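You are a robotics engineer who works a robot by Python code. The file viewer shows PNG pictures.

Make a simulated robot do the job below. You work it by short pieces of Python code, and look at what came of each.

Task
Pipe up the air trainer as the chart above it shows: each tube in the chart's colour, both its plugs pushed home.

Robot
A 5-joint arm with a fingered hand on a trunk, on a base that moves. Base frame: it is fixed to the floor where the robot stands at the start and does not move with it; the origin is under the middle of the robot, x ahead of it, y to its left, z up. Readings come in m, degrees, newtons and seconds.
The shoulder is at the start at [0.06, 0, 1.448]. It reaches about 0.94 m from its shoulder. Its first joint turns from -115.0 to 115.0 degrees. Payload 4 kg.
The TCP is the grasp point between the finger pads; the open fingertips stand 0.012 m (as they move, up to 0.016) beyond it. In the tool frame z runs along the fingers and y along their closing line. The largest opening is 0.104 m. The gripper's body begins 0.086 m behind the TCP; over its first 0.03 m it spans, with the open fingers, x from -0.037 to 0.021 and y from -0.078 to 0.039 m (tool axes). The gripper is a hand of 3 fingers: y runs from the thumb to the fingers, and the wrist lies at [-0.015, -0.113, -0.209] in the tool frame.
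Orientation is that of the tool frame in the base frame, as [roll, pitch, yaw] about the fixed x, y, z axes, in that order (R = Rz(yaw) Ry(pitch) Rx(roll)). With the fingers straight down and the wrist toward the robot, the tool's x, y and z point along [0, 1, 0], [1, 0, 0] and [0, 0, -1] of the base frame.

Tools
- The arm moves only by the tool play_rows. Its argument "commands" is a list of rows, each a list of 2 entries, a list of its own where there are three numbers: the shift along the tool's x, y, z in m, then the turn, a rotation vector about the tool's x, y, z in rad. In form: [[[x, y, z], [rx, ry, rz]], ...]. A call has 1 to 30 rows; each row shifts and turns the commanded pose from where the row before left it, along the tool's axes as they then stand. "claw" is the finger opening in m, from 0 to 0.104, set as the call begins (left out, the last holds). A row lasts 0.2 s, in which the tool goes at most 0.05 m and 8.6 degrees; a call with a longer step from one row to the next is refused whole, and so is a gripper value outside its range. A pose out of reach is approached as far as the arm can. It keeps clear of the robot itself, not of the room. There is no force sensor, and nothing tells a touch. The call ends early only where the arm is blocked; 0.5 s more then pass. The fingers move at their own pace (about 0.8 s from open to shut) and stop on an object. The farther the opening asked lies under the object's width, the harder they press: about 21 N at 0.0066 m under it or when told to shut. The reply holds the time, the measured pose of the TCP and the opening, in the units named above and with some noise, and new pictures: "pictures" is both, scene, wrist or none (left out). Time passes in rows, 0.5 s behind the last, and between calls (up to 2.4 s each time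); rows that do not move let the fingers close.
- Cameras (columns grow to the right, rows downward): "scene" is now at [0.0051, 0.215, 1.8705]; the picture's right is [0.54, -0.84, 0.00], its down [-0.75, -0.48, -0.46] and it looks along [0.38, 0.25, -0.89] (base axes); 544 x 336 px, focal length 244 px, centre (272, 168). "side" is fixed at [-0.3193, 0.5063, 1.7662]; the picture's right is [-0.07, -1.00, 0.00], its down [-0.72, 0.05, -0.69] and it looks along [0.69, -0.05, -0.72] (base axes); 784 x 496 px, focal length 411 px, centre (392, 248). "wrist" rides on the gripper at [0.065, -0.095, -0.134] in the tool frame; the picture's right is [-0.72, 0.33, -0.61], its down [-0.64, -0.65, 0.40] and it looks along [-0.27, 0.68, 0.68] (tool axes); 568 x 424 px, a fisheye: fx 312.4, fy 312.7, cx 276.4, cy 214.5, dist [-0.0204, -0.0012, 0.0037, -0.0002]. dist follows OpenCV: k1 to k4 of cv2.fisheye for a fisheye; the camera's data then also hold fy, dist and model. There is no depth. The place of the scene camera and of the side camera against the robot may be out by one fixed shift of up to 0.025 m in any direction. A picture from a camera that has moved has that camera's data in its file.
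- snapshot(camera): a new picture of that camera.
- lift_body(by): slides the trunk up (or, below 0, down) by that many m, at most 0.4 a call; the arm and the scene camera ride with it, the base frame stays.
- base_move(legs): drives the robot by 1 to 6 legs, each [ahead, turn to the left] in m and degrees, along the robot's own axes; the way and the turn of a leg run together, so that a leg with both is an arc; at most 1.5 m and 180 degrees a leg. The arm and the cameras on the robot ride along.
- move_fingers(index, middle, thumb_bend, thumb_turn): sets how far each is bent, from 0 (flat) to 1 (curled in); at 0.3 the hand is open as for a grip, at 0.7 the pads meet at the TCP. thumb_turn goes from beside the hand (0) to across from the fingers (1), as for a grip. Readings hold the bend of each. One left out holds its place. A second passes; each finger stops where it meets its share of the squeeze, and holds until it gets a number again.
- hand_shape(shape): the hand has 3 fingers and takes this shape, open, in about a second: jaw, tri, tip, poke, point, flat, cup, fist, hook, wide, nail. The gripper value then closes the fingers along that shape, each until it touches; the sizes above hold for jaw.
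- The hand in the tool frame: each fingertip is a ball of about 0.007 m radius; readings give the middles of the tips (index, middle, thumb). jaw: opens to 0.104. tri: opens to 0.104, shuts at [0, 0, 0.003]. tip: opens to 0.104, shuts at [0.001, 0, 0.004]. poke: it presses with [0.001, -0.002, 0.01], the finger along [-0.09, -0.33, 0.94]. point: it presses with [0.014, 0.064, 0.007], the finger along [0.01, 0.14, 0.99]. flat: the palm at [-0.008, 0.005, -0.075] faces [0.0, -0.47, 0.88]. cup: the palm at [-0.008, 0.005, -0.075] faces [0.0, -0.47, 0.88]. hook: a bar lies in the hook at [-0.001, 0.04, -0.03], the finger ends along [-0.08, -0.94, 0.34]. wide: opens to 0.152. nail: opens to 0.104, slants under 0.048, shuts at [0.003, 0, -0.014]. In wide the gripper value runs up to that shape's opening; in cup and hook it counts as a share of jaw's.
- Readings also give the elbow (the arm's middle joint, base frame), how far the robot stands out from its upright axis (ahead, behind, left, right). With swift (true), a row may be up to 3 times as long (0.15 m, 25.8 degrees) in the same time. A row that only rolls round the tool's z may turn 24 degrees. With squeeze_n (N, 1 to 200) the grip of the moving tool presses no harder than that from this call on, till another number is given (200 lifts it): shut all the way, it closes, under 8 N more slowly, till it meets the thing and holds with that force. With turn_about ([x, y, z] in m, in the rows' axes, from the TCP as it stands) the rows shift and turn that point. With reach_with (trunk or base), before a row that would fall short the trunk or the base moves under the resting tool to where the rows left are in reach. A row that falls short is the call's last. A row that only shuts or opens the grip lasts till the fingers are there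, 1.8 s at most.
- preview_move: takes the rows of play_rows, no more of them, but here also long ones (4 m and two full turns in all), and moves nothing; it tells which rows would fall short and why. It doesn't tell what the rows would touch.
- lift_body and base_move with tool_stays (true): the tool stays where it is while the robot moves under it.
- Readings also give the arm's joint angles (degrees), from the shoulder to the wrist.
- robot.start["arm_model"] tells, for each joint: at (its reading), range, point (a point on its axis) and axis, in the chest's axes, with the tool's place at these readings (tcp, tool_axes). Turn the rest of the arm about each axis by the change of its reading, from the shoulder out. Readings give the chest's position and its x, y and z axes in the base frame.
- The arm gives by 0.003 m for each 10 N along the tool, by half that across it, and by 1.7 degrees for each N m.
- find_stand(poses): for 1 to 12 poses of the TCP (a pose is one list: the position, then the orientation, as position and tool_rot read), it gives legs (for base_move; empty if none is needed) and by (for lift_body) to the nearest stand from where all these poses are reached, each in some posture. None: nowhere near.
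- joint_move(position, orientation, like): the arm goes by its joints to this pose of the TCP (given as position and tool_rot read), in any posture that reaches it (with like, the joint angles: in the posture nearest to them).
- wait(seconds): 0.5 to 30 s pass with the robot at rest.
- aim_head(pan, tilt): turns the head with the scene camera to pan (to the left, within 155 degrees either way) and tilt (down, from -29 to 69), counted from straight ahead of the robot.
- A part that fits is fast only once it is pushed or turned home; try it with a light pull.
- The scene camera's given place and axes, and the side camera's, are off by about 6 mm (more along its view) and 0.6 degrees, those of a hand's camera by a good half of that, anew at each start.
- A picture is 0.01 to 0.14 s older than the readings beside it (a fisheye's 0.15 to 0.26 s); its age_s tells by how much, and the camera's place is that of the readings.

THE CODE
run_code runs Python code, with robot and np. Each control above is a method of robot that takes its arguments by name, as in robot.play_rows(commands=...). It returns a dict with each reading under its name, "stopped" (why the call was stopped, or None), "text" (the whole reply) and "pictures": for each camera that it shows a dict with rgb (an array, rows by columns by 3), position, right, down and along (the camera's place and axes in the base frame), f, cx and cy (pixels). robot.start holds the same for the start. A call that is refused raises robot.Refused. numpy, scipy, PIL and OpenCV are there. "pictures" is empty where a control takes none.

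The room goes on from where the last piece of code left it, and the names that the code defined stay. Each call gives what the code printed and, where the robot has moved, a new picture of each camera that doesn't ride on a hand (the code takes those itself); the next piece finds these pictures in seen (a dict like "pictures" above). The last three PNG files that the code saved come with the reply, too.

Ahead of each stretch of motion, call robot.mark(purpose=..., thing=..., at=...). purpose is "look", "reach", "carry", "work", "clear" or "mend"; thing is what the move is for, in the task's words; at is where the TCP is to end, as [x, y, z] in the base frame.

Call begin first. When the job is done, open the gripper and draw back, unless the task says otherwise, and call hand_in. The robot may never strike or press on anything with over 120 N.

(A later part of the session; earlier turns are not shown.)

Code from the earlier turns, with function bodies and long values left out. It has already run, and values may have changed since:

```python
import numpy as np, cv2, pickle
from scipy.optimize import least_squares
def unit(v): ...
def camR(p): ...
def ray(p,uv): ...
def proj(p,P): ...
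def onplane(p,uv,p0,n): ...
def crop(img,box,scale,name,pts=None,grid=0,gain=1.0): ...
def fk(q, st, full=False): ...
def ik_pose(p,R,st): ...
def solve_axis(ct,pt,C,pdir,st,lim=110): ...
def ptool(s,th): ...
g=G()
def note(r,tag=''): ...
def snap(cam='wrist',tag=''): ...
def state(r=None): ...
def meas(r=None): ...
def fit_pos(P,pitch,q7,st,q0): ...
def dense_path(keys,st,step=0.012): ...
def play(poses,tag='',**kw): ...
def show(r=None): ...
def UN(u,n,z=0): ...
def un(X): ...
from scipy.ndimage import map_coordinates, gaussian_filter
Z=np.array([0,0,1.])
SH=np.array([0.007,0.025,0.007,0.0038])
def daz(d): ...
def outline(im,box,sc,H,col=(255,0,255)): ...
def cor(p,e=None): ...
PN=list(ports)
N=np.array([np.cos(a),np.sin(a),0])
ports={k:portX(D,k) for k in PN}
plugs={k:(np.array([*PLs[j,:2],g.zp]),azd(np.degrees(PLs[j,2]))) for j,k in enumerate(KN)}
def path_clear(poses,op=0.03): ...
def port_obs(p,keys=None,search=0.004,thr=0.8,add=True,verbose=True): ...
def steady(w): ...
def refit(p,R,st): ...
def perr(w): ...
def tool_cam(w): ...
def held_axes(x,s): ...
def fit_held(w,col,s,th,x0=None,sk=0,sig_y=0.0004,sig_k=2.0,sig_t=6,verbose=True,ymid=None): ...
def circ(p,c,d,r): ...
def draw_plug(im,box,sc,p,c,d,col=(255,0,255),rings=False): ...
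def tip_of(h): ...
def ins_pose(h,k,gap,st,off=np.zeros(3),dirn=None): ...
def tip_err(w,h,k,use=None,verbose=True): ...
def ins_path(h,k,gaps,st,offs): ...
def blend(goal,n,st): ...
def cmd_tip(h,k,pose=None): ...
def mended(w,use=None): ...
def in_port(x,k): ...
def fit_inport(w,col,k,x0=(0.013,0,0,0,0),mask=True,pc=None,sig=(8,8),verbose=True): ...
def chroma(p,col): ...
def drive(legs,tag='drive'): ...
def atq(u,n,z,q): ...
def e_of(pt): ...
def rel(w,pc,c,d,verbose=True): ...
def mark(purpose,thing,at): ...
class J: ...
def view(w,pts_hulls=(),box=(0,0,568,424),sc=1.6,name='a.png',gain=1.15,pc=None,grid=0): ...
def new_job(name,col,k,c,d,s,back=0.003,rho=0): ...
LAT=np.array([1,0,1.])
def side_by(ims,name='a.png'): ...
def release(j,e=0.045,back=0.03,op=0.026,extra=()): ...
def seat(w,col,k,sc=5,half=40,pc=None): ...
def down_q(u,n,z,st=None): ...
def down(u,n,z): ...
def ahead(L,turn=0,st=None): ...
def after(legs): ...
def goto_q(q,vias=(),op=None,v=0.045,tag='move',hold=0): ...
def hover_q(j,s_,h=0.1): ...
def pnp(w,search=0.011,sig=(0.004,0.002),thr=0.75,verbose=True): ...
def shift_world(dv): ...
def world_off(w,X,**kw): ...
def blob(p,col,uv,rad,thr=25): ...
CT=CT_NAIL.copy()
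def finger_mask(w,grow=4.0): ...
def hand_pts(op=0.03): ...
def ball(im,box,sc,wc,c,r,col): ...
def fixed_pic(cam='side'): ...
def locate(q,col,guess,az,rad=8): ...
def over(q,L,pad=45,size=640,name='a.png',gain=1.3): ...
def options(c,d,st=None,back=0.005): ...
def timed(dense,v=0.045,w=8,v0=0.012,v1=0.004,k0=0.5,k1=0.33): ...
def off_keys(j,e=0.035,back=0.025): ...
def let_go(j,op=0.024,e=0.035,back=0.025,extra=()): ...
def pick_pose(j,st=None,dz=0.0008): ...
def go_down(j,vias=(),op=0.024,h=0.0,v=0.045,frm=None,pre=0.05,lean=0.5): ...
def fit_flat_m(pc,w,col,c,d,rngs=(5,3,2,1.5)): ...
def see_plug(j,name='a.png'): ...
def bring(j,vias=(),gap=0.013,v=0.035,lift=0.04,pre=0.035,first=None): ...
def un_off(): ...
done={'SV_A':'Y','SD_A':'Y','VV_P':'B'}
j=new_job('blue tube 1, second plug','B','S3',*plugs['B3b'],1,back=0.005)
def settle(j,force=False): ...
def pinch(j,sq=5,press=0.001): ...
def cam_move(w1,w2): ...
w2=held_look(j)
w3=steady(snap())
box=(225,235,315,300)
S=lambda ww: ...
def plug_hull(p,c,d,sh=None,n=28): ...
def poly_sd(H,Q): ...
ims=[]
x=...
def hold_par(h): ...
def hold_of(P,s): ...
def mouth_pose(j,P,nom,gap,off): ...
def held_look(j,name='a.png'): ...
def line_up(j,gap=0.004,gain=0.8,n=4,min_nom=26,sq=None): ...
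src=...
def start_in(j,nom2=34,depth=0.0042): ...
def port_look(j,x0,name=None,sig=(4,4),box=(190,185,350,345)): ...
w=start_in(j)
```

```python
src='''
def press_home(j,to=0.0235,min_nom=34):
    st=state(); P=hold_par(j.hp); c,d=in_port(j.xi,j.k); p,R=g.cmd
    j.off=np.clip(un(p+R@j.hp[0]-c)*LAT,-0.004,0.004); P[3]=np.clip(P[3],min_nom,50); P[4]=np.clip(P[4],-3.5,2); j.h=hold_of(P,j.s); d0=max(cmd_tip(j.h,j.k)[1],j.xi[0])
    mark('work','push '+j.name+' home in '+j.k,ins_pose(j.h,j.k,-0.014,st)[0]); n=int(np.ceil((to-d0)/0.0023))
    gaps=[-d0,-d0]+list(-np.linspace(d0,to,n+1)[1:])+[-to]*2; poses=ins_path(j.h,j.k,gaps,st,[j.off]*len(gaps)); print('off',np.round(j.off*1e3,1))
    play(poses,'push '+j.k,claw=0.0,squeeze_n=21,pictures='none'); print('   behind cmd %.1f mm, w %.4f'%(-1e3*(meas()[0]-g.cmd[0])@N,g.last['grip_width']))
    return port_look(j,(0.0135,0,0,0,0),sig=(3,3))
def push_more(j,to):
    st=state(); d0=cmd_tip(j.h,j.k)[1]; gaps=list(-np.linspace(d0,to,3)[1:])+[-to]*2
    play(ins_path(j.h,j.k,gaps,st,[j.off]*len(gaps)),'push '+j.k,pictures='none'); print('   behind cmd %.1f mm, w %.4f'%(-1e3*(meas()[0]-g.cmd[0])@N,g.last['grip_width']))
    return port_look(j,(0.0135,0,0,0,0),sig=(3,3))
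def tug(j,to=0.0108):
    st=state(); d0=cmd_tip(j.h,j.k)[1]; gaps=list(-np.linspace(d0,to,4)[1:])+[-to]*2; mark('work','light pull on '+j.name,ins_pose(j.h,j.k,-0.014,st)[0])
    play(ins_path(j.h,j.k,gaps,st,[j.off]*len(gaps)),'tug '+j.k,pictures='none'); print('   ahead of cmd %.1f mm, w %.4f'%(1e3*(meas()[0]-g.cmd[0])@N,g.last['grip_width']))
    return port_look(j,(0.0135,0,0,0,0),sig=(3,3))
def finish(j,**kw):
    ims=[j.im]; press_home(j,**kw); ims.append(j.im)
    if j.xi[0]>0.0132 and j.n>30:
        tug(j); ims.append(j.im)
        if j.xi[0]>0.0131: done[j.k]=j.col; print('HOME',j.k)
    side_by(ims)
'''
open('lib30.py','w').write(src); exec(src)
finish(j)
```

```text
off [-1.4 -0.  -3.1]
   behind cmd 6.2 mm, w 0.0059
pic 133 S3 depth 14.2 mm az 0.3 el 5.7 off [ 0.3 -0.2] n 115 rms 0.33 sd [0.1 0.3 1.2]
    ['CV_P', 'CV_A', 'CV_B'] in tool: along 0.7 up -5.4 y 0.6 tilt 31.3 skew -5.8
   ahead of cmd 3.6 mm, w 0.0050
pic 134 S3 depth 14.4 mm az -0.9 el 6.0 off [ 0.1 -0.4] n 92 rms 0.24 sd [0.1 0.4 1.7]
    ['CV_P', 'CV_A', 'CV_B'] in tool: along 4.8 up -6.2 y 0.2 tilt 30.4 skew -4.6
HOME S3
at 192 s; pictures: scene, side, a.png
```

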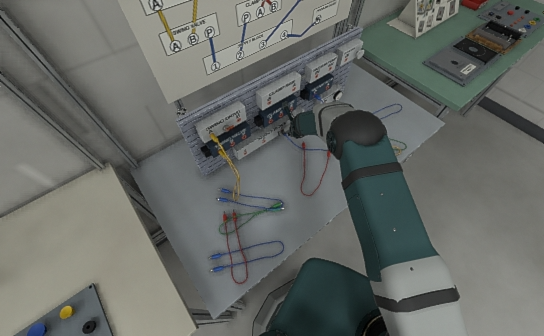

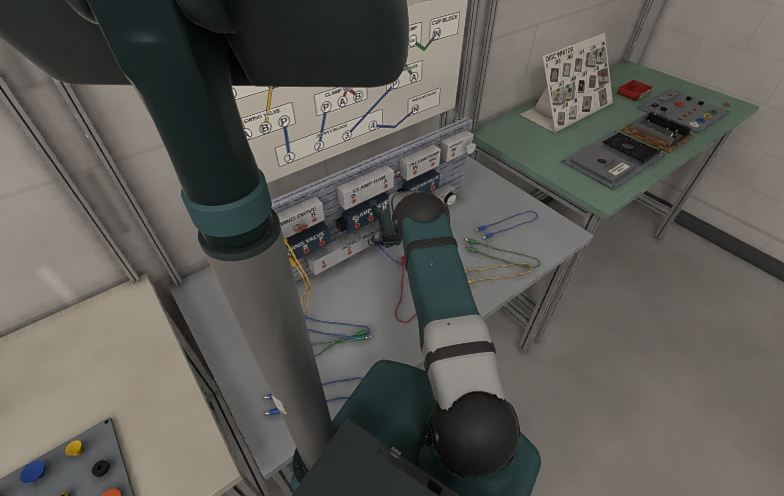

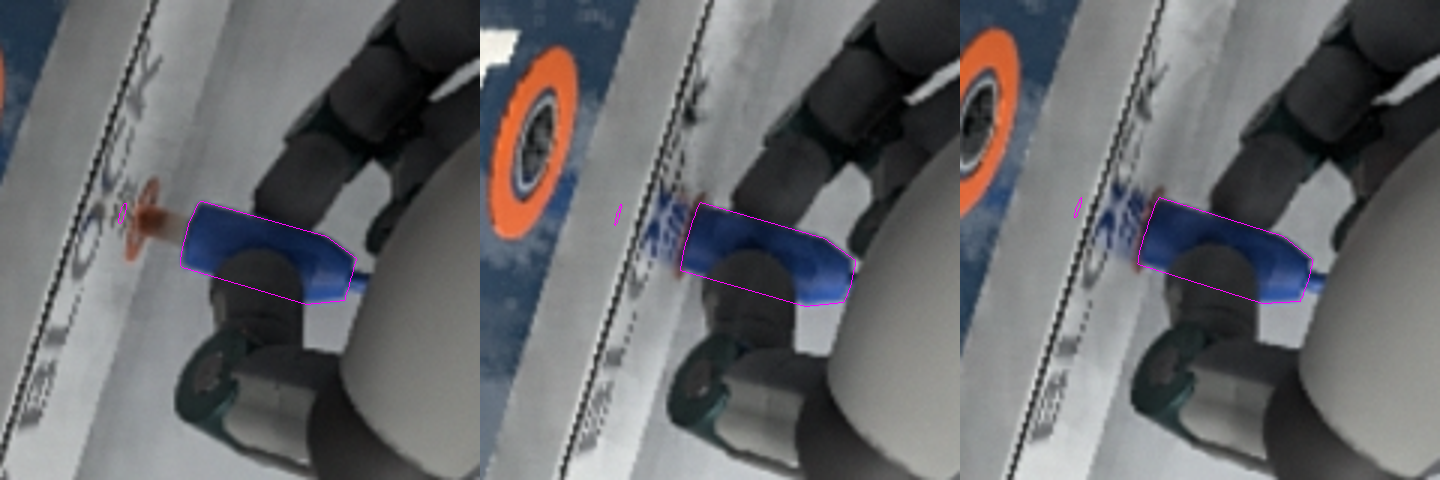

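```python
ims=[]
for i in (92,109,126):
    ims.append(crop(g.pics[i]['rgb'],(225,180,345,360),4.2,None,gain=1.7,grid=10)); print(i,g.pics[i]['rd']['fingertips'])
side_by(ims)
sc=snap('scene'); sd=snap('side')
side_by([crop(sc['rgb'],(195,125,305,295),5,None,grid=10,gain=1.3),crop(sd['rgb'],(260,260,390,430),5,None,grid=10,gain=1.3)],'b.png')
```

```text
92 [[-0.0002, 0.0186, 0.0039], [-0.0074, -0.0033, -0.0472], [-0.0004, -0.02, 0.0026]]
109 [[0.0018, 0.0196, -0.0139], [-0.0089, -0.0048, -0.0466], [0.0022, -0.0193, -0.0156]]
126 [[0.0034, 0.0177, -0.0147], [-0.0089, -0.0039, -0.0479], [0.0029, -0.0189, -0.0149]]
at 192 s; pictures: a.png, b.png
```

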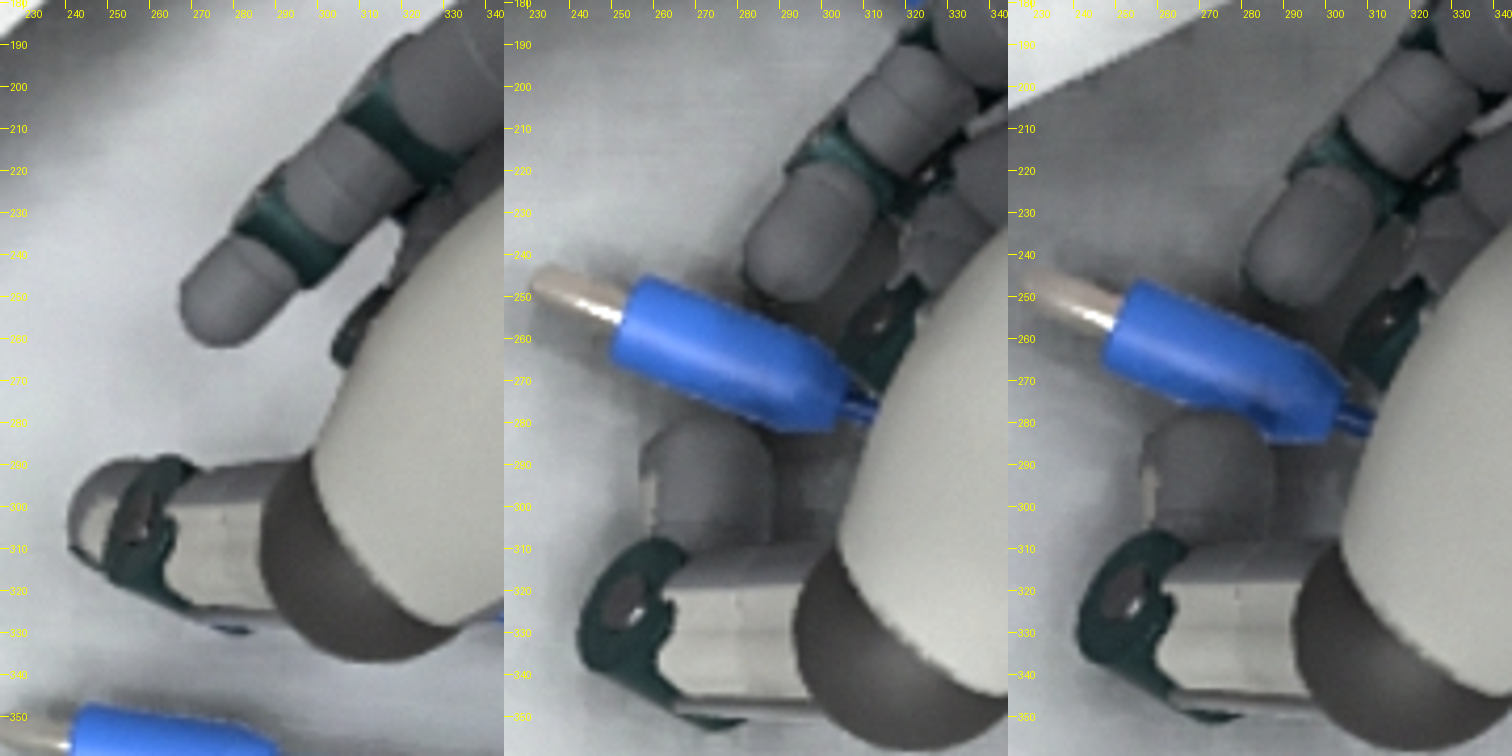

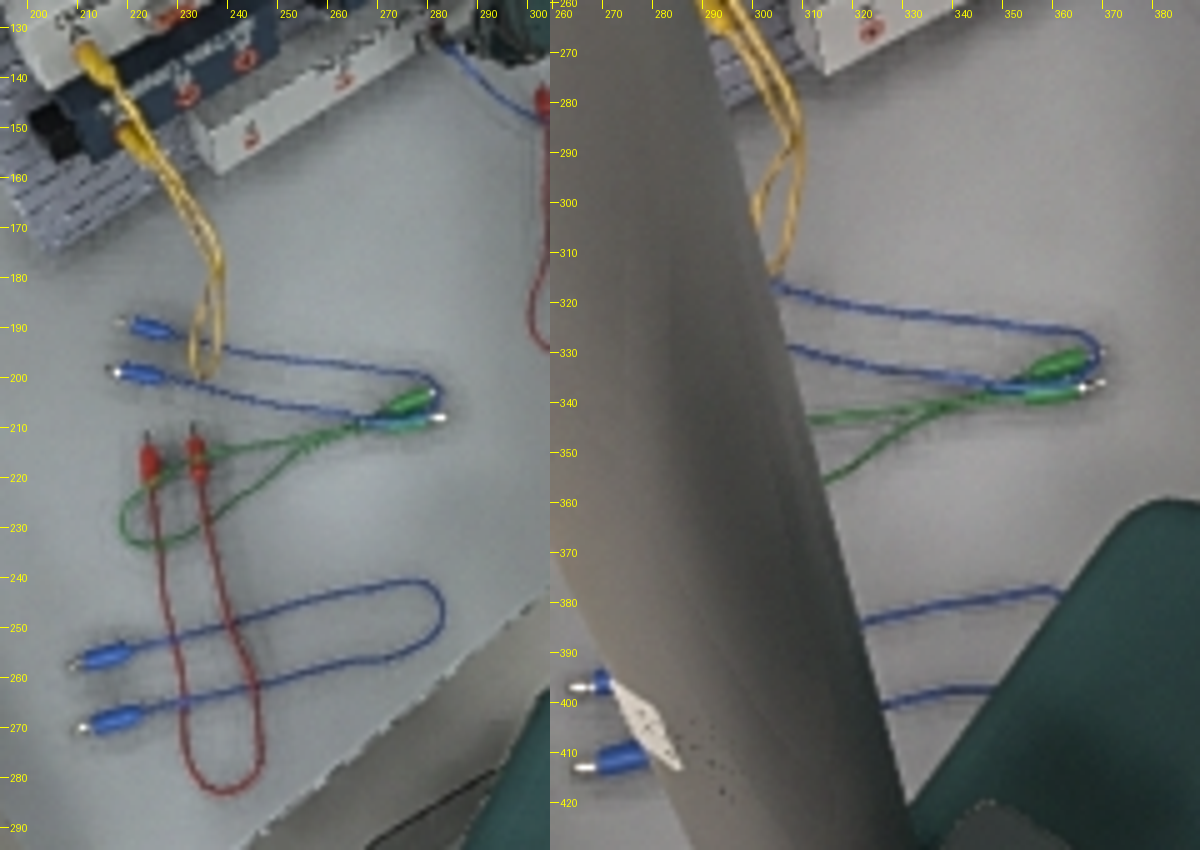

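```python
wc=tool_cam(g.pics[109]); X=np.array([1.,0,0])
for a in (0.002,0.004,0.006,0.008,0.010,0.012,0.014):
    P1=onplane(wc,(255.5,302.5),[a,0,0],X); P2=onplane(wc,(250.5,322.5),[a+0.002,0,0],X); T1=np.array([-0.0004,-0.02,0.0026]); T2=np.array([0.0022,-0.0193,-0.0156])
    print('thumb a',a,np.round(P1*1e3,1),np.round(P2*1e3,1),'L %.1f %.1f'%(1e3*np.linalg.norm((P1-T1)[1:]),1e3*np.linalg.norm((P2-T2)[1:])))
for a in (0,0.002,0.004,0.006,0.008):
    P1=onplane(wc,(289.5,237.5),[a,0,0],X); P2=onplane(wc,(302.5,219.5),[a+0.002,0,0],X); T1=np.array([-0.0002,0.0186,0.0039]); T2=np.array([0.0018,0.0196,-0.0139])
    print('index a',a,np.round(P1*1e3,1),np.round(P2*1e3,1),'L %.1f %.1f'%(1e3*np.linalg.norm((P1-T1)[1:]),1e3*np.linalg.norm((P2-T2)[1:])))
q=fixed_pic('scene')
for k,uv,az in (('B1a',(224.5,190),36),('B1b',(223,199.5),41),('B2a',(215,256),66),('B2b',(217,268),66),('R1a',(224,217.5),-25),('R1b',(233.5,216.5),-28),('G1a',(276,205),-100)):
    print(k,un(plugs[k][0]) if k in plugs else '',end=''); locate(q,k[0],uv,az,rad=4)
```

```text
thumb a 0.002 [  2.  -21.6  -2.2] [  4.  -36.9 -10.4] L 5.1 18.3
thumb a 0.004 [  4.  -23.9  -6.3] [  6.  -38.8 -14.4] L 9.7 19.5
thumb a 0.006 [  6.  -26.2 -10.4] [  8.  -40.6 -18.3] L 14.4 21.5
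thumb a 0.008 [  8.  -28.5 -14.5] [ 10.  -42.5 -22.3] L 19.1 24.2
thumb a 0.01 [ 10.  -30.7 -18.6] [ 12.  -44.4 -26.3] L 23.8 27.3
thumb a 0.012 [ 12.  -33.  -22.7] [ 14.  -46.3 -30.3] L 28.5 30.7
thumb a 0.014 [ 14.  -35.3 -26.8] [ 16.  -48.2 -34.2] L 33.2 34.3
index a 0 [ 0.  28.  -4.5] [  2.   36.7 -15.1] L 12.6 17.1
index a 0.002 [ 2.  24.4 -8.4] [  4.   32.6 -18.8] L 13.6 13.9
index a 0.004 [  4.   20.7 -12.3] [  6.   28.5 -22.5] L 16.4 12.4
index a 0.006 [  6.   17.  -16.2] [  8.   24.5 -26.2] L 20.2 13.2
index a 0.008 [  8.   13.3 -20.2] [ 10.   20.4 -29.9] L 24.6 16.0
B1a [-0.4111  0.7     0.7868]   B [-0.4192  0.7116  0.7868] az 36.3 rms 0.51 n 23
B1b [-0.4371  0.6737  0.7868]   B [-0.4454  0.6856  0.7868] az 40.3 rms 0.45 n 23
B2a [-0.5627  0.517   0.7868]   B [-0.5719  0.5292  0.7868] az 64.3 rms 0.34 n 27
B2b [-0.5784  0.4803  0.7868]   B [-0.5872  0.492   0.7868] az 66.2 rms 0.30 n 28
R1a [-0.4693  0.61    0.7868]   R [-0.4769  0.6231  0.7868] az -29.6 rms 0.53 n 22
R1b [-0.4392  0.5948  0.7868]   R [-0.4563  0.5871  0.7868] az -24.5 rms 0.50 n 17
G1a [-0.288   0.4747  0.7866]   G [-0.2992  0.5438  0.7868] az -109.7 rms 0.35 n 22
at 192 s; pictures: none, as the robot has not moved
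```

```python
jp=j; s2=ahead(-0.12)
j=new_job('blue tube 2, first plug','B','S2',*plugs['B1a'],1,back=0.005)
options(j.c,j.d,s2)
for k in('S2','CV_P','S1','SV_P'):
    h=hold_of([0.005,-0.0045,0,34,-2],1); p,R=ins_pose(h,k,-0.024,s2); print(k,np.round(ik_pose(p,R,s2)[0]))
p,R,qg=pick_pose(j,s2); qh=fit_pos(UN(-0.41,0.49,0.875),qg[1]+qg[2]+qg[3],qg[4],s2,qg); print(np.round(qh)); st=state(); end=fk(qh,st); print(un(end[0]))
q0=ik_pose(*g.cmd,st)[0]
w=let_go(jp,extra=[atq(-0.14,0.62,0.885,q0+0.4*(qh-q0)),end])
mark('reach',j.name,p); r=drive([[-0.12,0]]); note(robot.wait(seconds=0.5),'wait')
w=steady(snap(tag='after drive')); dv,n_=world_off(w,j.c); print(np.round(un(dv)*1e3,1))
crop(w['rgb'],(0,0,568,424),1.8,'a.png',gain=1.25)
```

```text
s 1 tilt 43.5 [-59.  75.  91. -40.  58.] [0.002 7.    0.039 2.   ]
S2 [-43.  82.  43.  26.  83.]
CV_P [-40.  73.  45.  32.  80.]
S1 [-49.  75.  59.  19.  90.]
SV_P [-49.  63.  65.  24.  90.]
[-53.  54. 139. -67.  58.]
[-0.297   0.5304  0.875 ]
let go 15 min clearance table 0.038 panel 0.009
base [-0.5676  0.0366] -70.32212837212796 shoulder [-0.5111  0.0568  1.1997] tcp [-0.4137  0.4899  0.8738]
wrist 140 5 ports; shift unz mm [ 1.4 -1.9  0. ] turn deg [-0.    0.02 -0.01] res 0.04
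[-1.4  2.  -0. ]
at 198 s; pictures: scene, side, a.png
```

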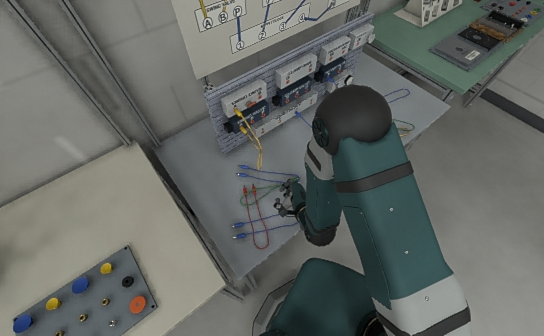

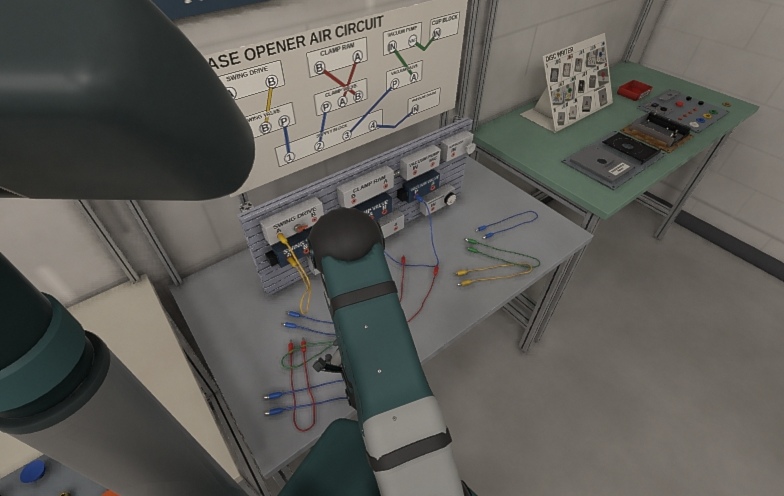

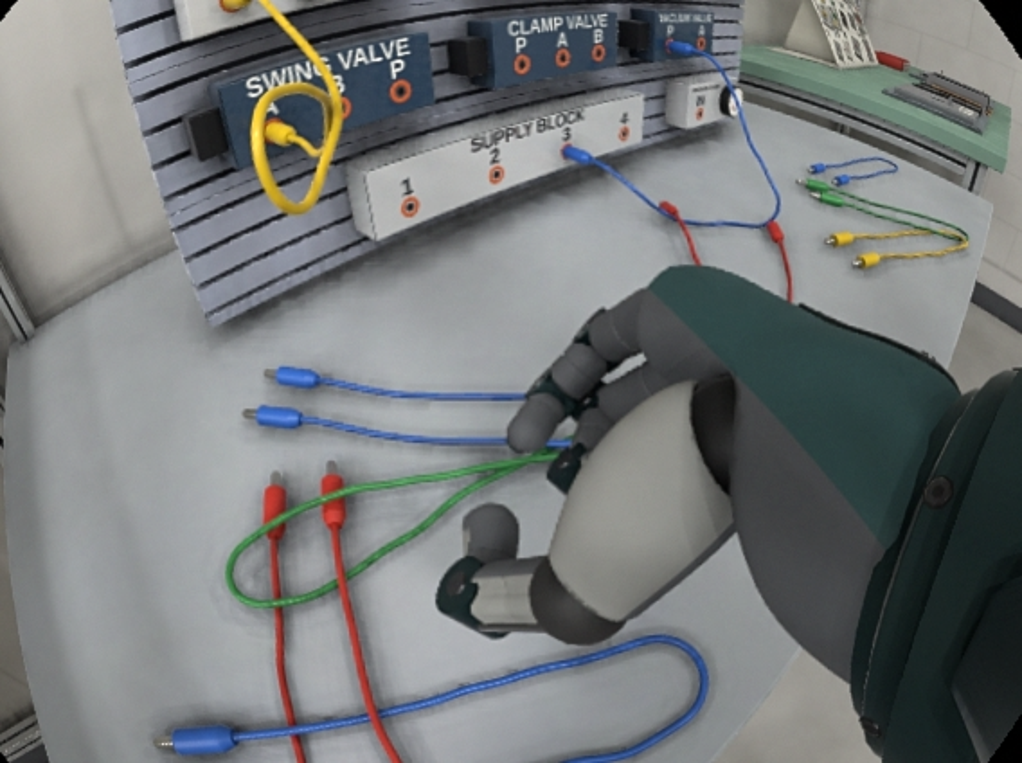

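```python
shift_world(dv); pc=mended(w); print(pc['seen'])
for k in('B1a','B1b','B2a'):
    r=locate(pc,'B',plugs[k][0],daz(plugs[k][1]),rad=6); plugs[k]=r
def curve3(pa,pts,pb,col,rng=(0.1,0.45)):
    """points of a tube: pixels in picture pa, their depth from picture pb"""
    S=chroma(pb,col); out=[]
    for uv in pts:
        t=np.arange(*rng,0.001); X=pa['position']+np.outer(t,ray(pa,uv)); q=proj(pb,X); v=map_coordinates(S,[q[:,1],q[:,0]],order=1)
        pk=[i for i in range(1,len(t)-1) if v[i]>12 and v[i]>=v[i-1] and v[i]>v[i+1]]; print(uv,[np.round(un(X[i]),3).tolist() for i in pk])
q=fixed_pic('side')
curve3(pc,[(163,116),(143,75),(160,48),(183,60),(186,62),(178,90),(170,22)],q,'Y',(0.05,0.35))
for k in('B1a','B1b'): options(*plugs[k])
```

```text
world shifted by mm [-1.4  2.   0. ] total [ 2.3 -0.6  0. ]
['SV_P', 'CV_P', 'S1', 'S2']
   B [-0.4129  0.7025  0.7868] az 35.6 rms 0.24 n 62
   B [-0.4392  0.6761  0.7868] az 40.5 rms 0.21 n 66
   B [-0.5648  0.5184  0.7868] az 66.4 rms 0.28 n 81
side 141 7 ports; shift unz mm [ 3.3 -2.   0.6] turn deg [0.01 0.02 0.08] res 0.04
(163, 116) [[-0.457, 0.459, 0.997], [-0.422, 0.572, 0.951], [-0.406, 0.623, 0.93]]
(143, 75) [[-0.461, 0.452, 1.008], [-0.433, 0.555, 0.984], [-0.428, 0.573, 0.979]]
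(160, 48) [[-0.424, 0.545, 0.996], [-0.41, 0.587, 0.989], [-0.364, 0.717, 0.967], [-0.362, 0.722, 0.966]]
(183, 60) [[-0.455, 0.449, 1.009], [-0.397, 0.584, 0.977], [-0.392, 0.596, 0.975], [-0.383, 0.618, 0.969], [-0.369, 0.651, 0.962]]
(186, 62) [[-0.455, 0.448, 1.009], [-0.38, 0.619, 0.967], [-0.367, 0.649, 0.96]]
(178, 90) [[-0.455, 0.453, 1.003], [-0.407, 0.578, 0.961], [-0.405, 0.582, 0.96], [-0.4, 0.595, 0.955], [-0.386, 0.63, 0.944], [-0.366, 0.683, 0.926], [-0.36, 0.698, 0.921]]
(170, 22) [[-0.413, 0.557, 1.006], [-0.402, 0.584, 1.004], [-0.387, 0.621, 1.0], [-0.376, 0.648, 0.998]]
  s 1 tilt 43.8 [-59.  75.  89. -40.  58.] [0.002 7.    0.038 2.   ]
  s 1 tilt 38.5 [-60.  72.  95. -39.  53.] [0.004 7.    0.061 2.   ]
at 198 s; pictures: none, as the robot has not moved
```

```python
src='''
def tip_pose(R,T,X,st=None):
    """pose with the hand's point T at X, leaned about as R"""
    st=state() if st is None else st; p,R2=refit(X-R@T,R,st); return refit(X-R2@T,R2,st)
def gap_of(j,twin):
    v=twin[0]-j.c; p,R,q=pick_pose(j); y=R[:,1]*[1,1,0]; y=unit(y); sd=np.sign(v@y); return R,sd*y,abs(v@y),v@j.d,(0 if sd>0 else 2)
'''
open('lib31.py','w').write(src); exec(src)
j=new_job('blue tube 2, first plug','B','S2',*plugs['B1a'],1,back=0.005); st=state()
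R,side,lat,al,fi=gap_of(j,plugs['B1b']); print(un(side),lat,al,fi)
X0=j.c+side*lat/2+j.d*(al-0.001); T=np.array([0.0005,-0.047,0.0])
goal=tip_pose(R,T,X0+Z*0.028); pre=refit(goal[0]+UN(-0.01,-0.07,0.012),goal[1],st)
poses=timed(dense_path([g.cmd,pre,goal],st,0.005),v=0.04,v1=0.008); print(len(poses),path_clear(poses,0.08))
mark('reach',j.name,pick_pose(j)[0]); r=play(poses+[poses[-1]],'to twins',claw=0.08,squeeze_n=5,pictures='none'); print(r['fingertips'],r['grip_width']); show()
w=steady(snap()); print(perr(w)); view(w,[plugs['B1a'],plugs['B1b']],sc=1.8,pc=mended(w),gain=1.3)
```

```text
[-0.8131 -0.5821 -0.    ] 0.03667931554792193 -0.006210494956966271 2
10 min clearance table 0.041 panel 0.016
[[0.0003, 0.0474, 0.0039], [-0.0088, -0.004, -0.0475], [0.0001, -0.0476, 0.0033]] 0.0788
t 200.2 tcp unz [-0.3839  0.7129  0.8133] err mm (u,n,z) [ 0.7  0.8 -2. ] rot err [-0.14 -0.01  0.16] w 0.0788 q [-56.2  70.2  91.2 -36.1  55.9] chest [ -0.2869   0.4922 -36.5502   1.2001]
pic 142 off cmd mm [-0.4  1.3 -1.7] deg [-0.06 -0.1   0.16]
at 200 s; pictures: scene, side, a.png
```

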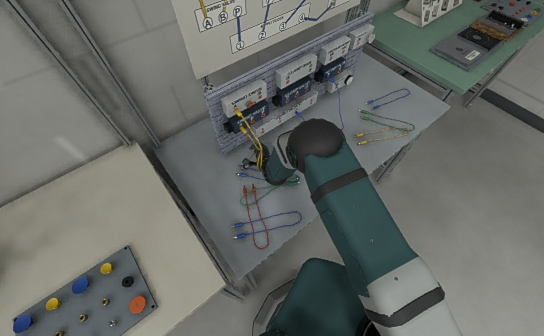

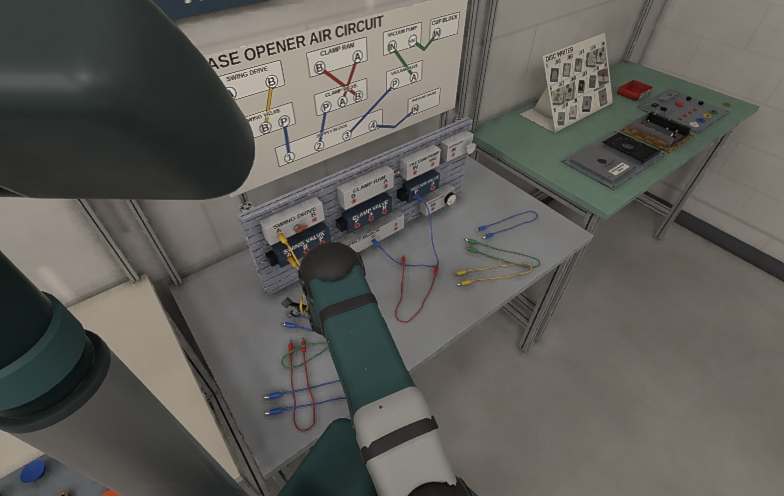

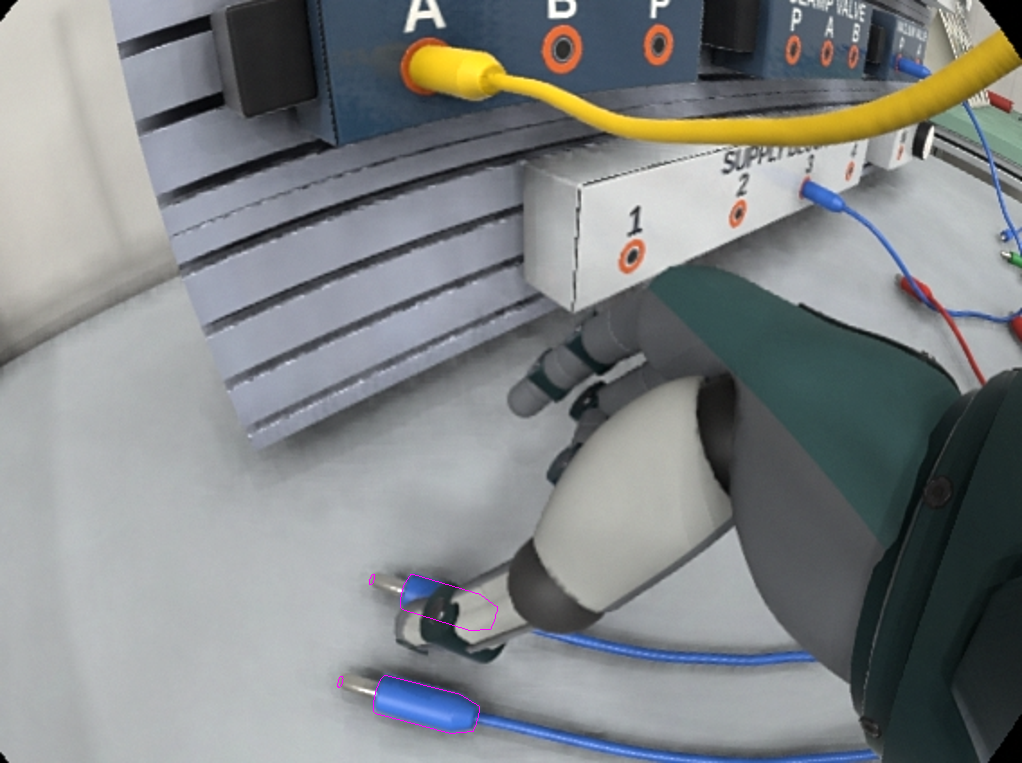

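```python
src='''
def part(j,twin,clear=None,op=0.023,z=0.0042):
    """one fingertip between the twins pushes the other aside; then the slanted tips go round the plug"""
    st=state(); R,side,lat,al,fi=gap_of(j,twin); T=np.array(g.last['fingertips'][fi]); clear=clear or (0.059 if fi==2 else 0.054)
    X0=j.c+side*lat/2+j.d*(al-0.001); X1=j.c+side*(clear-0.014)+j.d*(al-0.001); P=lambda X:tip_pose(R,T,X,st)
    mark('reach',j.name,pick_pose(j)[0]); keys=[g.cmd]
    if np.linalg.norm((g.cmd[0]-P(X0)[0])[:2])>0.004: keys.append(P(X0+Z*0.022))
    keys+=[P(X0+Z*0.010),P(X0+side*0.001+Z*z),P(X0+side*0.008+Z*z),P(X1+Z*z),P(X1+side*0.001+Z*(z+0.004))]
    poses=timed(dense_path(keys,st,0.002),v=0.011,v0=0.008,v1=0.006); print('part',len(poses)); play(poses,'part twins',pictures='none')
    p,Rg,q=pick_pose(j); keys=[g.cmd,refit(p-0.02*Rg[:,2]+Z*0.004,Rg,st),refit(p+Z*0.012-0.004*j.d,Rg,st),(p,Rg)]
    poses=[g.cmd]+timed(dense_path(keys,st,0.002),v=0.012,v0=0.006,v1=0.003); print(len(poses)); play(poses+[poses[-1]]*2,'to '+j.name,claw=op,pictures='none'); return see_plug(j)
'''
open('lib32.py','w').write(src); exec(src)
w=part(j,plugs['B1b']); show()
```

```text
part 5
6
pic 143 off cmd mm [-0.1  1.1  2.1] deg [ 0.28 -0.04 -0.03]
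ports ['S1', 'S2'] true-read mm [-0.   0.2  0. ]
plug [-0.4114  0.7062  0.7868] az 26.6 n 147 rms 0.42 moved [1.6 3.8 0. ]
in tool: along 6.4 up -2.9 y 2.9 tilt 44.1 skew 9.0
t 205.0 tcp unz [-0.4145  0.7068  0.7776] err mm (u,n,z) [0.5 1.4 1.8] rot err [ 0.07 -0.26 -0.11] w 0.024 q [-58.6  75.2  89.6 -39.9  58. ] chest [ -0.2871   0.4921 -36.5502   1.2001]
at 205 s; pictures: scene, side, a.png
```

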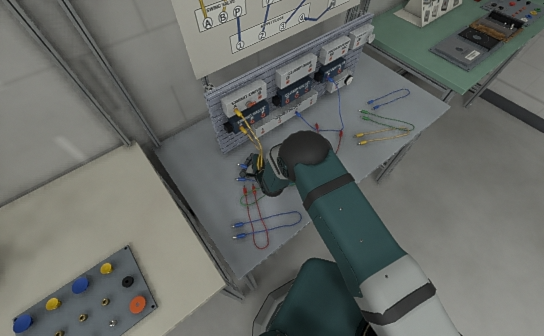

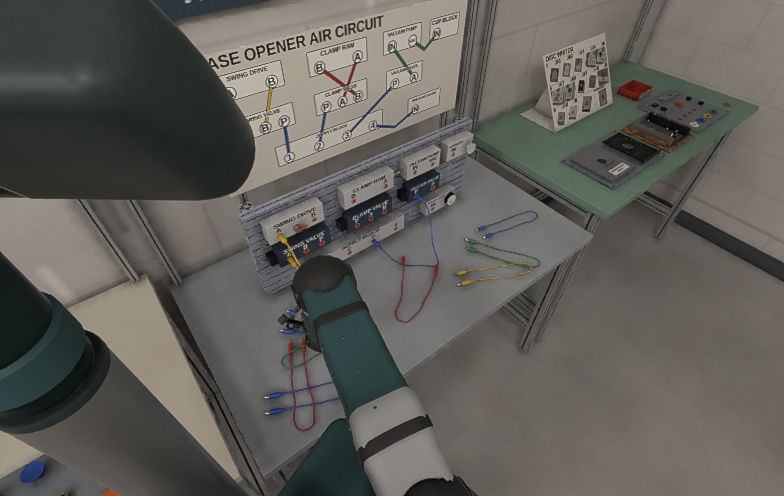

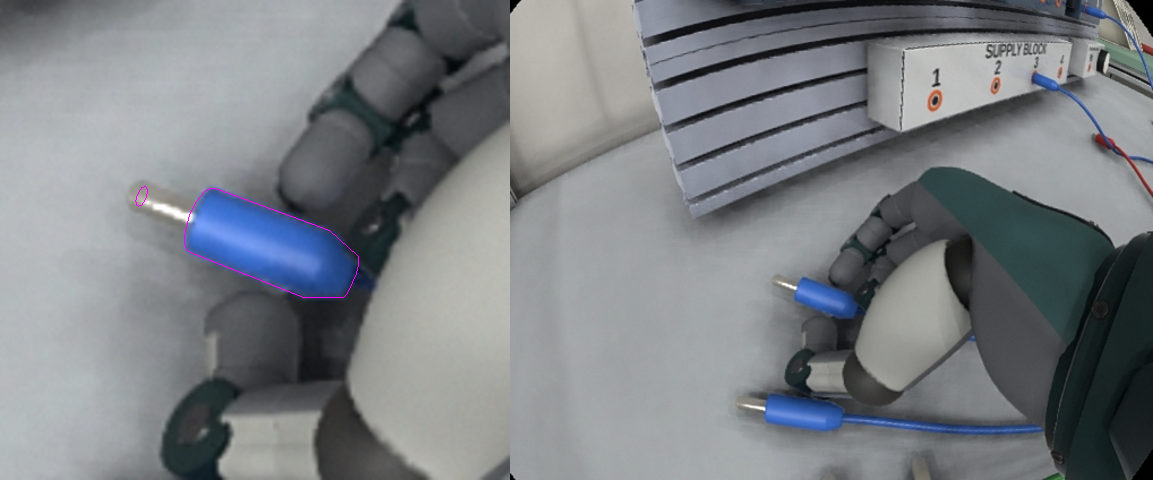

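```python
src='''
def bring(j,vias=(),gap=0.013,v=0.035,lift=0.04,pre=0.035,first=None,sq=12,min_nom=30):
    st=state(); P=hold_par(j.h); off=getattr(g,'off',np.zeros(3)); goal=mouth_pose(j,P,max(P[3],min_nom),gap,off); q0=ik_pose(*g.cmd,st)[0]; q1=ik_pose(*goal,st)[0]; mark('carry',j.name+' to '+j.k,goal[0])
    keys=[g.cmd]+([refit(g.cmd[0]+(Z*lift if first is None else first),g.cmd[1],st)] if lift else [])+[atq(u,n,z,q0+f*(q1-q0)) for u,n,z,f in vias]+[mouth_pose(j,P,max(P[3],min_nom),gap+pre,off),goal]
    poses=timed(dense_path(keys,st,0.005),v=v,v0=0.007,v1=0.004); print(len(poses),path_clear(poses,0.012),'q',np.round(q1))
    play(poses+[poses[-1]]*2,'before '+j.k,claw=0.0,squeeze_n=sq,pictures='none'); show(); return held_look(j)
'''
open('lib33.py','w').write(src); exec(src)
g.off=np.array([-0.0003,0,-0.0005])
pinch(j); j.h=hold_of([0.0065,-0.0045,0,36,-2],1)
w=bring(j,first=UN(0.003,-0.008,0.028),vias=[(-0.39,0.61,0.805,0),(-0.285,0.60,0.812,0.15),(-0.20,0.655,0.828,0.8)],pre=0.025)
```

```text
eased 1.1 mm, closed to 0.0154
17 min clearance table 0.010 panel 0.039 q [-41.  75.  60.  14.  82.]
t 210.1 tcp unz [-0.1826  0.7255  0.8302] err mm (u,n,z) [ 0.2  1.1 -0.1] rot err [ 0.08 -0.15  0.09] w 0.0051 q [-41.4  75.   59.9  14.1  82.4] chest [ -0.287    0.4921 -36.5502   1.2001]
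held: along 6.2 up -4.8 y 0.5 tilt 29.7 skew -6.3 n 108 rms 0.23 w 0.0051
pic 144 tip-port mm [-0.8 -9.6  5.6] by readings [ -1.  -11.4   4.6] cmd [ -0.5 -13.    3.3] az 1.0 el 7.8 ['CV_P'] res 0.05
at 210 s; pictures: scene, side, a.png
```

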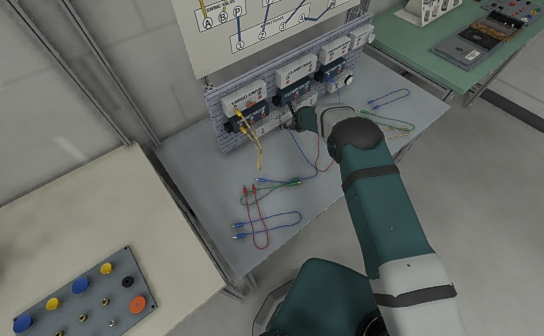

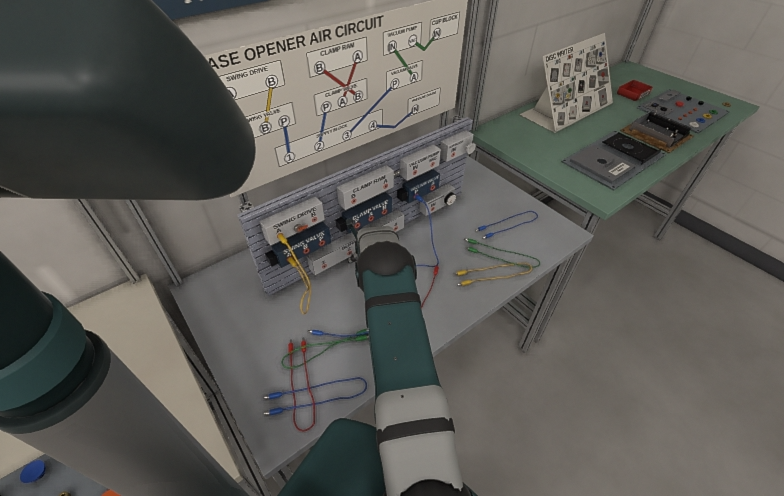

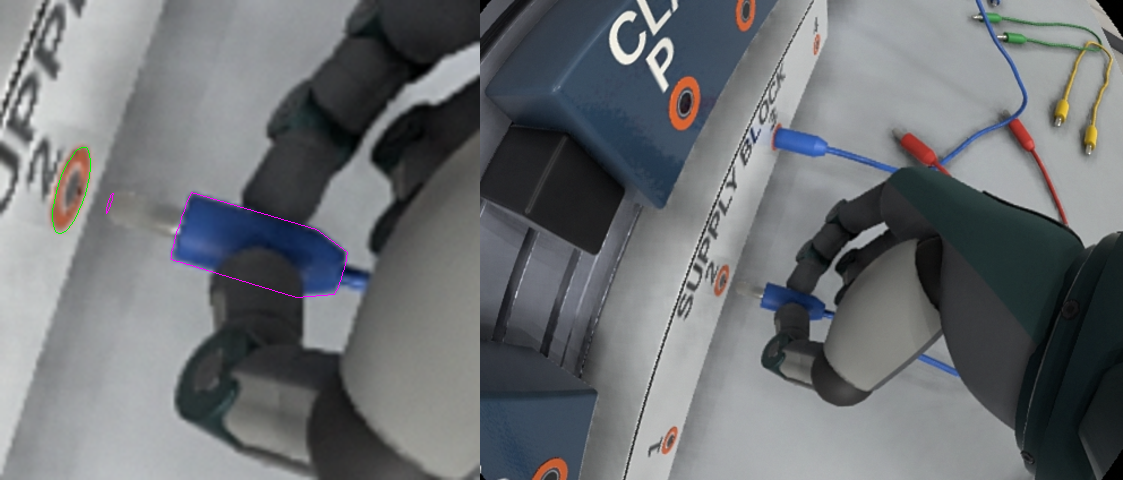

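```python
src='''
g.sh=np.zeros(3)
def mended(w,use=None):
    """wrist picture with its place mended by the ports it sees"""
    if 'mend' in w and w['mend'][0]==tuple(ports['S1']): return w['mend'][1]
    w0=dict(w); w0['position']=w['position']+g.sh; pc=cor(w0); use=use or [k for k in PN if k not in done]
    obs=port_obs(w0,use,thr=0.7,add=False,verbose=False); ks=list(obs); q=pc
    if ks:
        X=np.array([ports[k] for k in ks]); uv=np.array([obs[k][1] for k in ks]); sg=np.array([0.3 if obs[k][2]>0.8 else 0.6 for k in ks])[:,None]
        f=lambda e:np.r_[((proj(cor(pc,e),X)-uv)/sg).ravel(),e[:3]/0.0009,e[3:]/0.001]
        q=cor(pc,least_squares(f,np.zeros(6),x_scale=1e-3,loss='soft_l1').x)
    q['seen']=ks; q['shift']=q['position']-cor(w)['position']; q.pop('mend',None); w['mend']=(tuple(ports['S1']),q)
    if len(ks)>=2: g.sh=0.6*g.sh+0.4*q['shift']
    return q
def tip_err(w,h,k,use=None,verbose=True):
    q=mended(w); tc=tool_cam(w); Rw=camR(q)@camR(tc).T; tip=q['position']+Rw@(tip_of(h)-tc['position']); d=Rw@h[1]
    if verbose: print('   pic',w['id'],'tip-port mm',np.round(1e3*un(tip-ports[k]),1),'cmd',np.round(1e3*un(w['cmd'][0]+w['cmd'][1]@tip_of(h)-ports[k]),1),'az %.1f el %.1f'%(daz(d),np.degrees(np.arcsin(d[2]))),q['seen'],'true-read',np.round(1e3*un(q['shift']),1))
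    return un(tip-ports[k])
def insert(j,nom2=34,lined=False,**kw):
    ims=[j.im]
    if not lined: line_up(j,**kw); ims.append(j.im)
    if j.n<30 or j.rms>0.42 or np.abs(j.e*LAT).max()>0.0032 or j.e[1]>0: print('CHECK the line-up'); side_by(ims); return False
    j.off=(cmd_tip(j.h,j.k)-j.e)*LAT; g.off=0.5*g.off+0.5*j.off; start_in(j,nom2); ims.append(j.im)
    if j.xi[0]<0.0025 or np.abs(j.xi[1:3]).max()>9 or j.n<30 or (j.hp[0]-CT)@e_of(j.hp[1])<-0.0075: print('CHECK the entry'); side_by(ims); return False
    press_home(j); ims.append(j.im)
    if j.xi[0]>0.0132 and j.n>30:
        tug(j); ims.append(j.im)
        if j.xi[0]>0.0131: done[j.k]=j.col; print('HOME',j.k)
    side_by([i.resize((380,380)) for i in ims[-4:]]); return j.k in done
'''
open('lib34.py','w').write(src); exec(src)
j.e=tip_err(j.w,j.h,j.k); insert(j)
```

```text
pic 144 tip-port mm [-0.9 -9.7  5.7] cmd [ -0.5 -13.    3.3] az 1.0 el 7.8 ['CV_P'] true-read [0.1 1.7 1.1]
min clearance table 0.041 panel 0.007
held: along 6.3 up -4.8 y 0.4 tilt 29.2 skew -4.1 n 100 rms 0.23 w 0.0051
   pic 145 tip-port mm [-0.6 -2.4 -1.6] cmd [ 1.5 -3.8 -2.3] az -2.0 el -0.7 [] true-read [0. 0. 0.]
min clearance table 0.043 panel 0.006
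pic 146 S2 depth -0.1 mm az -3.8 el -5.5 off [2.6 0.1] n 93 rms 0.41 sd [0.1 0.4 1.1]
    ['CV_P'] in tool: along 2.4 up -3.6 y -1.4 tilt 36.6 skew 2.1
CHECK the entry
at 213 s; pictures: scene, side, a.png
```

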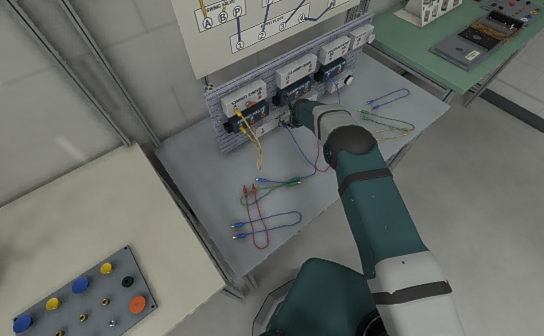

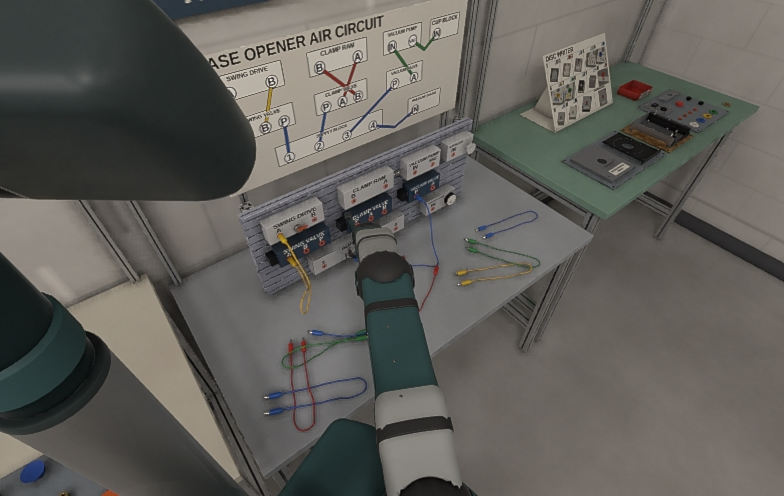

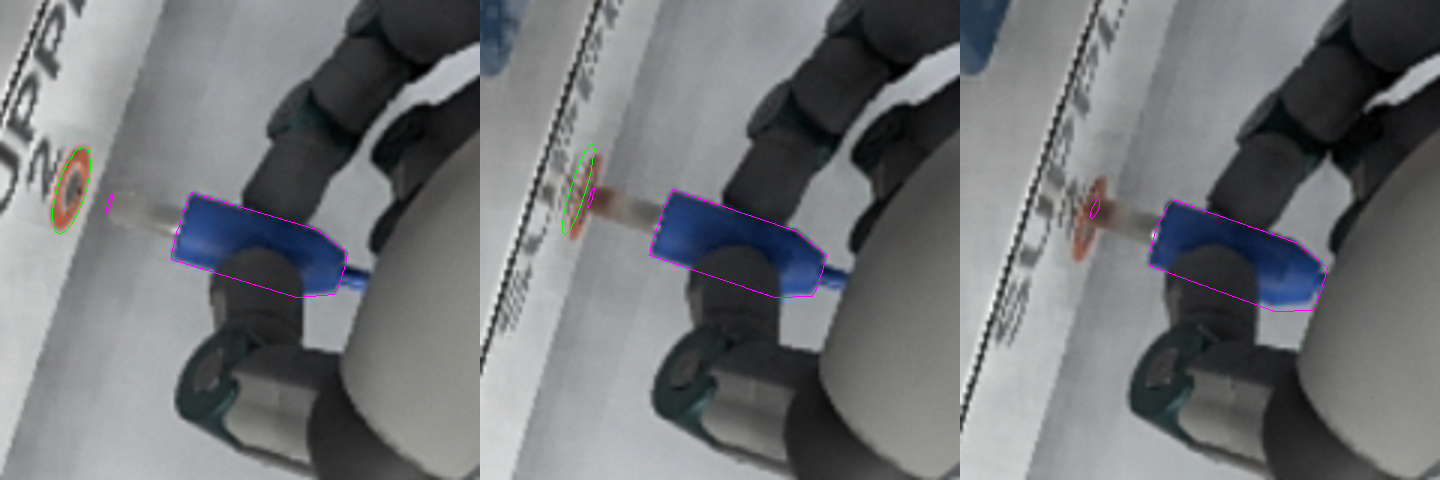

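```python
src='''
def ring_fit(pc,X,R=7,ss=4):
    """ring near X, matched in the picture itself: (pixel, score, sharpness of the peak)"""
    uv=proj(pc,X); O=circ(pc,X,N,0.00875); I=circ(pc,X,N,0.0049); h=int(np.ceil(np.abs(O-uv).max()))+3; u0,v0=int(round(uv[0])),int(round(uv[1])); H,W=pc['rgb'].shape[:2]
    if not(h+R<=u0<W-h-R and h+R<=v0<H-h-R): return None
    T=np.zeros(((2*h+1)*ss,)*2,np.uint8); f=lambda P:np.round(((P-[u0-h,v0-h]+.5)*ss-.5)*16).astype(np.int32)
    cv2.fillPoly(T,[f(O)],255,cv2.LINE_AA,4); cv2.fillPoly(T,[f(I)],0,cv2.LINE_AA,4); T=gaussian_filter(T.astype(np.float32),0.9*ss)
    im=np.asarray(pc['rgb'],np.float32)[v0-h-R:v0+h+R+1,u0-h-R:u0+h+R+1]; s=cv2.resize(im[...,0]-0.75*im[...,1]-0.25*im[...,2],None,fx=ss,fy=ss,interpolation=cv2.INTER_CUBIC); s=np.maximum(s,0)
    m=cv2.matchTemplate(s,T,cv2.TM_CCOEFF_NORMED); i,k=np.unravel_index(m.argmax(),m.shape)
    if not(0<i<m.shape[0]-1 and 0<k<m.shape[1]-1): return None
    di=.5*(m[i-1,k]-m[i+1,k])/(m[i-1,k]-2*m[i,k]+m[i+1,k]); dk=.5*(m[i,k-1]-m[i,k+1])/(m[i,k-1]-2*m[i,k]+m[i,k+1])
    return uv+np.array([k+dk,i+di])/ss-R,float(m[i,k])
def ring_obs(pc,use,thr=0.62,mm=0.005):
    out={}
    for k in use:
        X=ports[k]; Q=(X-pc['position'])@camR(pc); D=np.linalg.norm(Q)
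        if Q[2]<0.02 or (X-pc['position'])@N<0.008 or D>0.5: continue
        r=ring_fit(pc,X,R=int(np.clip(mm*312/D,4,16)))
        if r and r[1]>thr: out[k]=r
    return out
def mended(w,use=None,mm=0.005,sig=0.001):
    """wrist picture with its place mended by the ports it sees"""
    key=(tuple(ports['S1']),mm,sig,2)
    if 'mend' in w and w['mend'][0]==key: return w['mend'][1]
    w0=dict(w); w0['position']=w['position']+g.sh; pc=cor(w0); use=use or [k for k in PN if k not in done]
    obs=ring_obs(pc,use,mm=mm); ks=list(obs); q=pc; res=0
    if ks:
        X=np.array([ports[k] for k in ks]); uv=np.array([obs[k][0] for k in ks]); D=np.linalg.norm(X-pc['position'],axis=1)
        sg=np.hypot(np.array([0.25 if obs[k][1]>0.85 else 0.45 if obs[k][1]>0.72 else 0.8 for k in ks]),0.00015*312/D)[:,None]
        f=lambda e:np.r_[((proj(cor(pc,e),X)-uv)/sg).ravel(),e[:3]/sig,e[3:]/0.0015]
        q=cor(pc,least_squares(f,np.zeros(6),x_scale=1e-3,loss='soft_l1').x); res=np.abs(proj(q,X)-uv).max()
    q['seen']=['%s %.2f'%(k,obs[k][1]) for k in ks]+['res %.1f'%res]; q['nseen']=len(ks); q['shift']=q['position']-cor(w)['position']; q.pop('mend',None); w['mend']=(key,q)
    if len(ks)>=2: g.sh=0.6*g.sh+0.4*q['shift']
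    return q
'''
open('lib35.py','w').write(src); exec(src)
dn=dict(done); done={}
for i in (110,111,114,127,131):
    q=mended(g.pics[i]); print(i,q['seen'],np.round(1e3*un(q['shift']-(UN(-0.0014,0.002))),1)); g.sh=np.zeros(3)
done=dn
for i in (144,145,146):
    q=mended(g.pics[i]); print(i,q['seen'],np.round(1e3*un(q['shift']),1))
im=[]
j.h=hold_of([0.0063,-0.0048,0.0004,29.2,-4.1],1); tip_err(g.pics[145],j.h,'S2')
j.h=hold_of([0.003,-0.0048,0,34,-2],1); w=held_look(j); show(); print(g.last['fingertips'])
```

```text
110 ['CV_P 0.97', 'CV_A 0.97', 'CV_B 0.98', 'S2 0.98', 'S3 0.98', 'S4 0.96', 'res 0.3'] [ 1.4 -0.7  1.4]
111 ['VP_IN 0.98', 'VV_P 0.97', 'VV_A 0.96', 'S4 0.95', 'PG_IN 0.97', 'res 0.2'] [ 1.8 -0.5  1.5]
114 ['VP_IN 0.97', 'VV_P 0.90', 'VV_A 0.95', 'S4 0.97', 'PG_IN 0.94', 'res 0.4'] [ 1.8 -0.7  1.2]
127 ['CV_P 0.97', 'CV_A 0.97', 'CV_B 0.98', 'S2 0.97', 'S3 0.97', 'S4 0.97', 'res 0.4'] [ 1.9 -0.8  0.9]
131 ['CV_A 0.95', 'CV_B 0.98', 'S2 0.96', 'S3 0.90', 'S4 0.97', 'res 0.5'] [ 2.9 -0.7  1.6]
Traceback (most recent call last):
  File "code131", line 42, in <module>
    q=mended(g.pics[i]); print(i,q['seen'],np.round(1e3*un(q['shift']),1))
ValueError: The truth value of an array with more than one element is ambiguous. Use a.any() or a.all()
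at 213 s; pictures: none, as the robot has not moved
```

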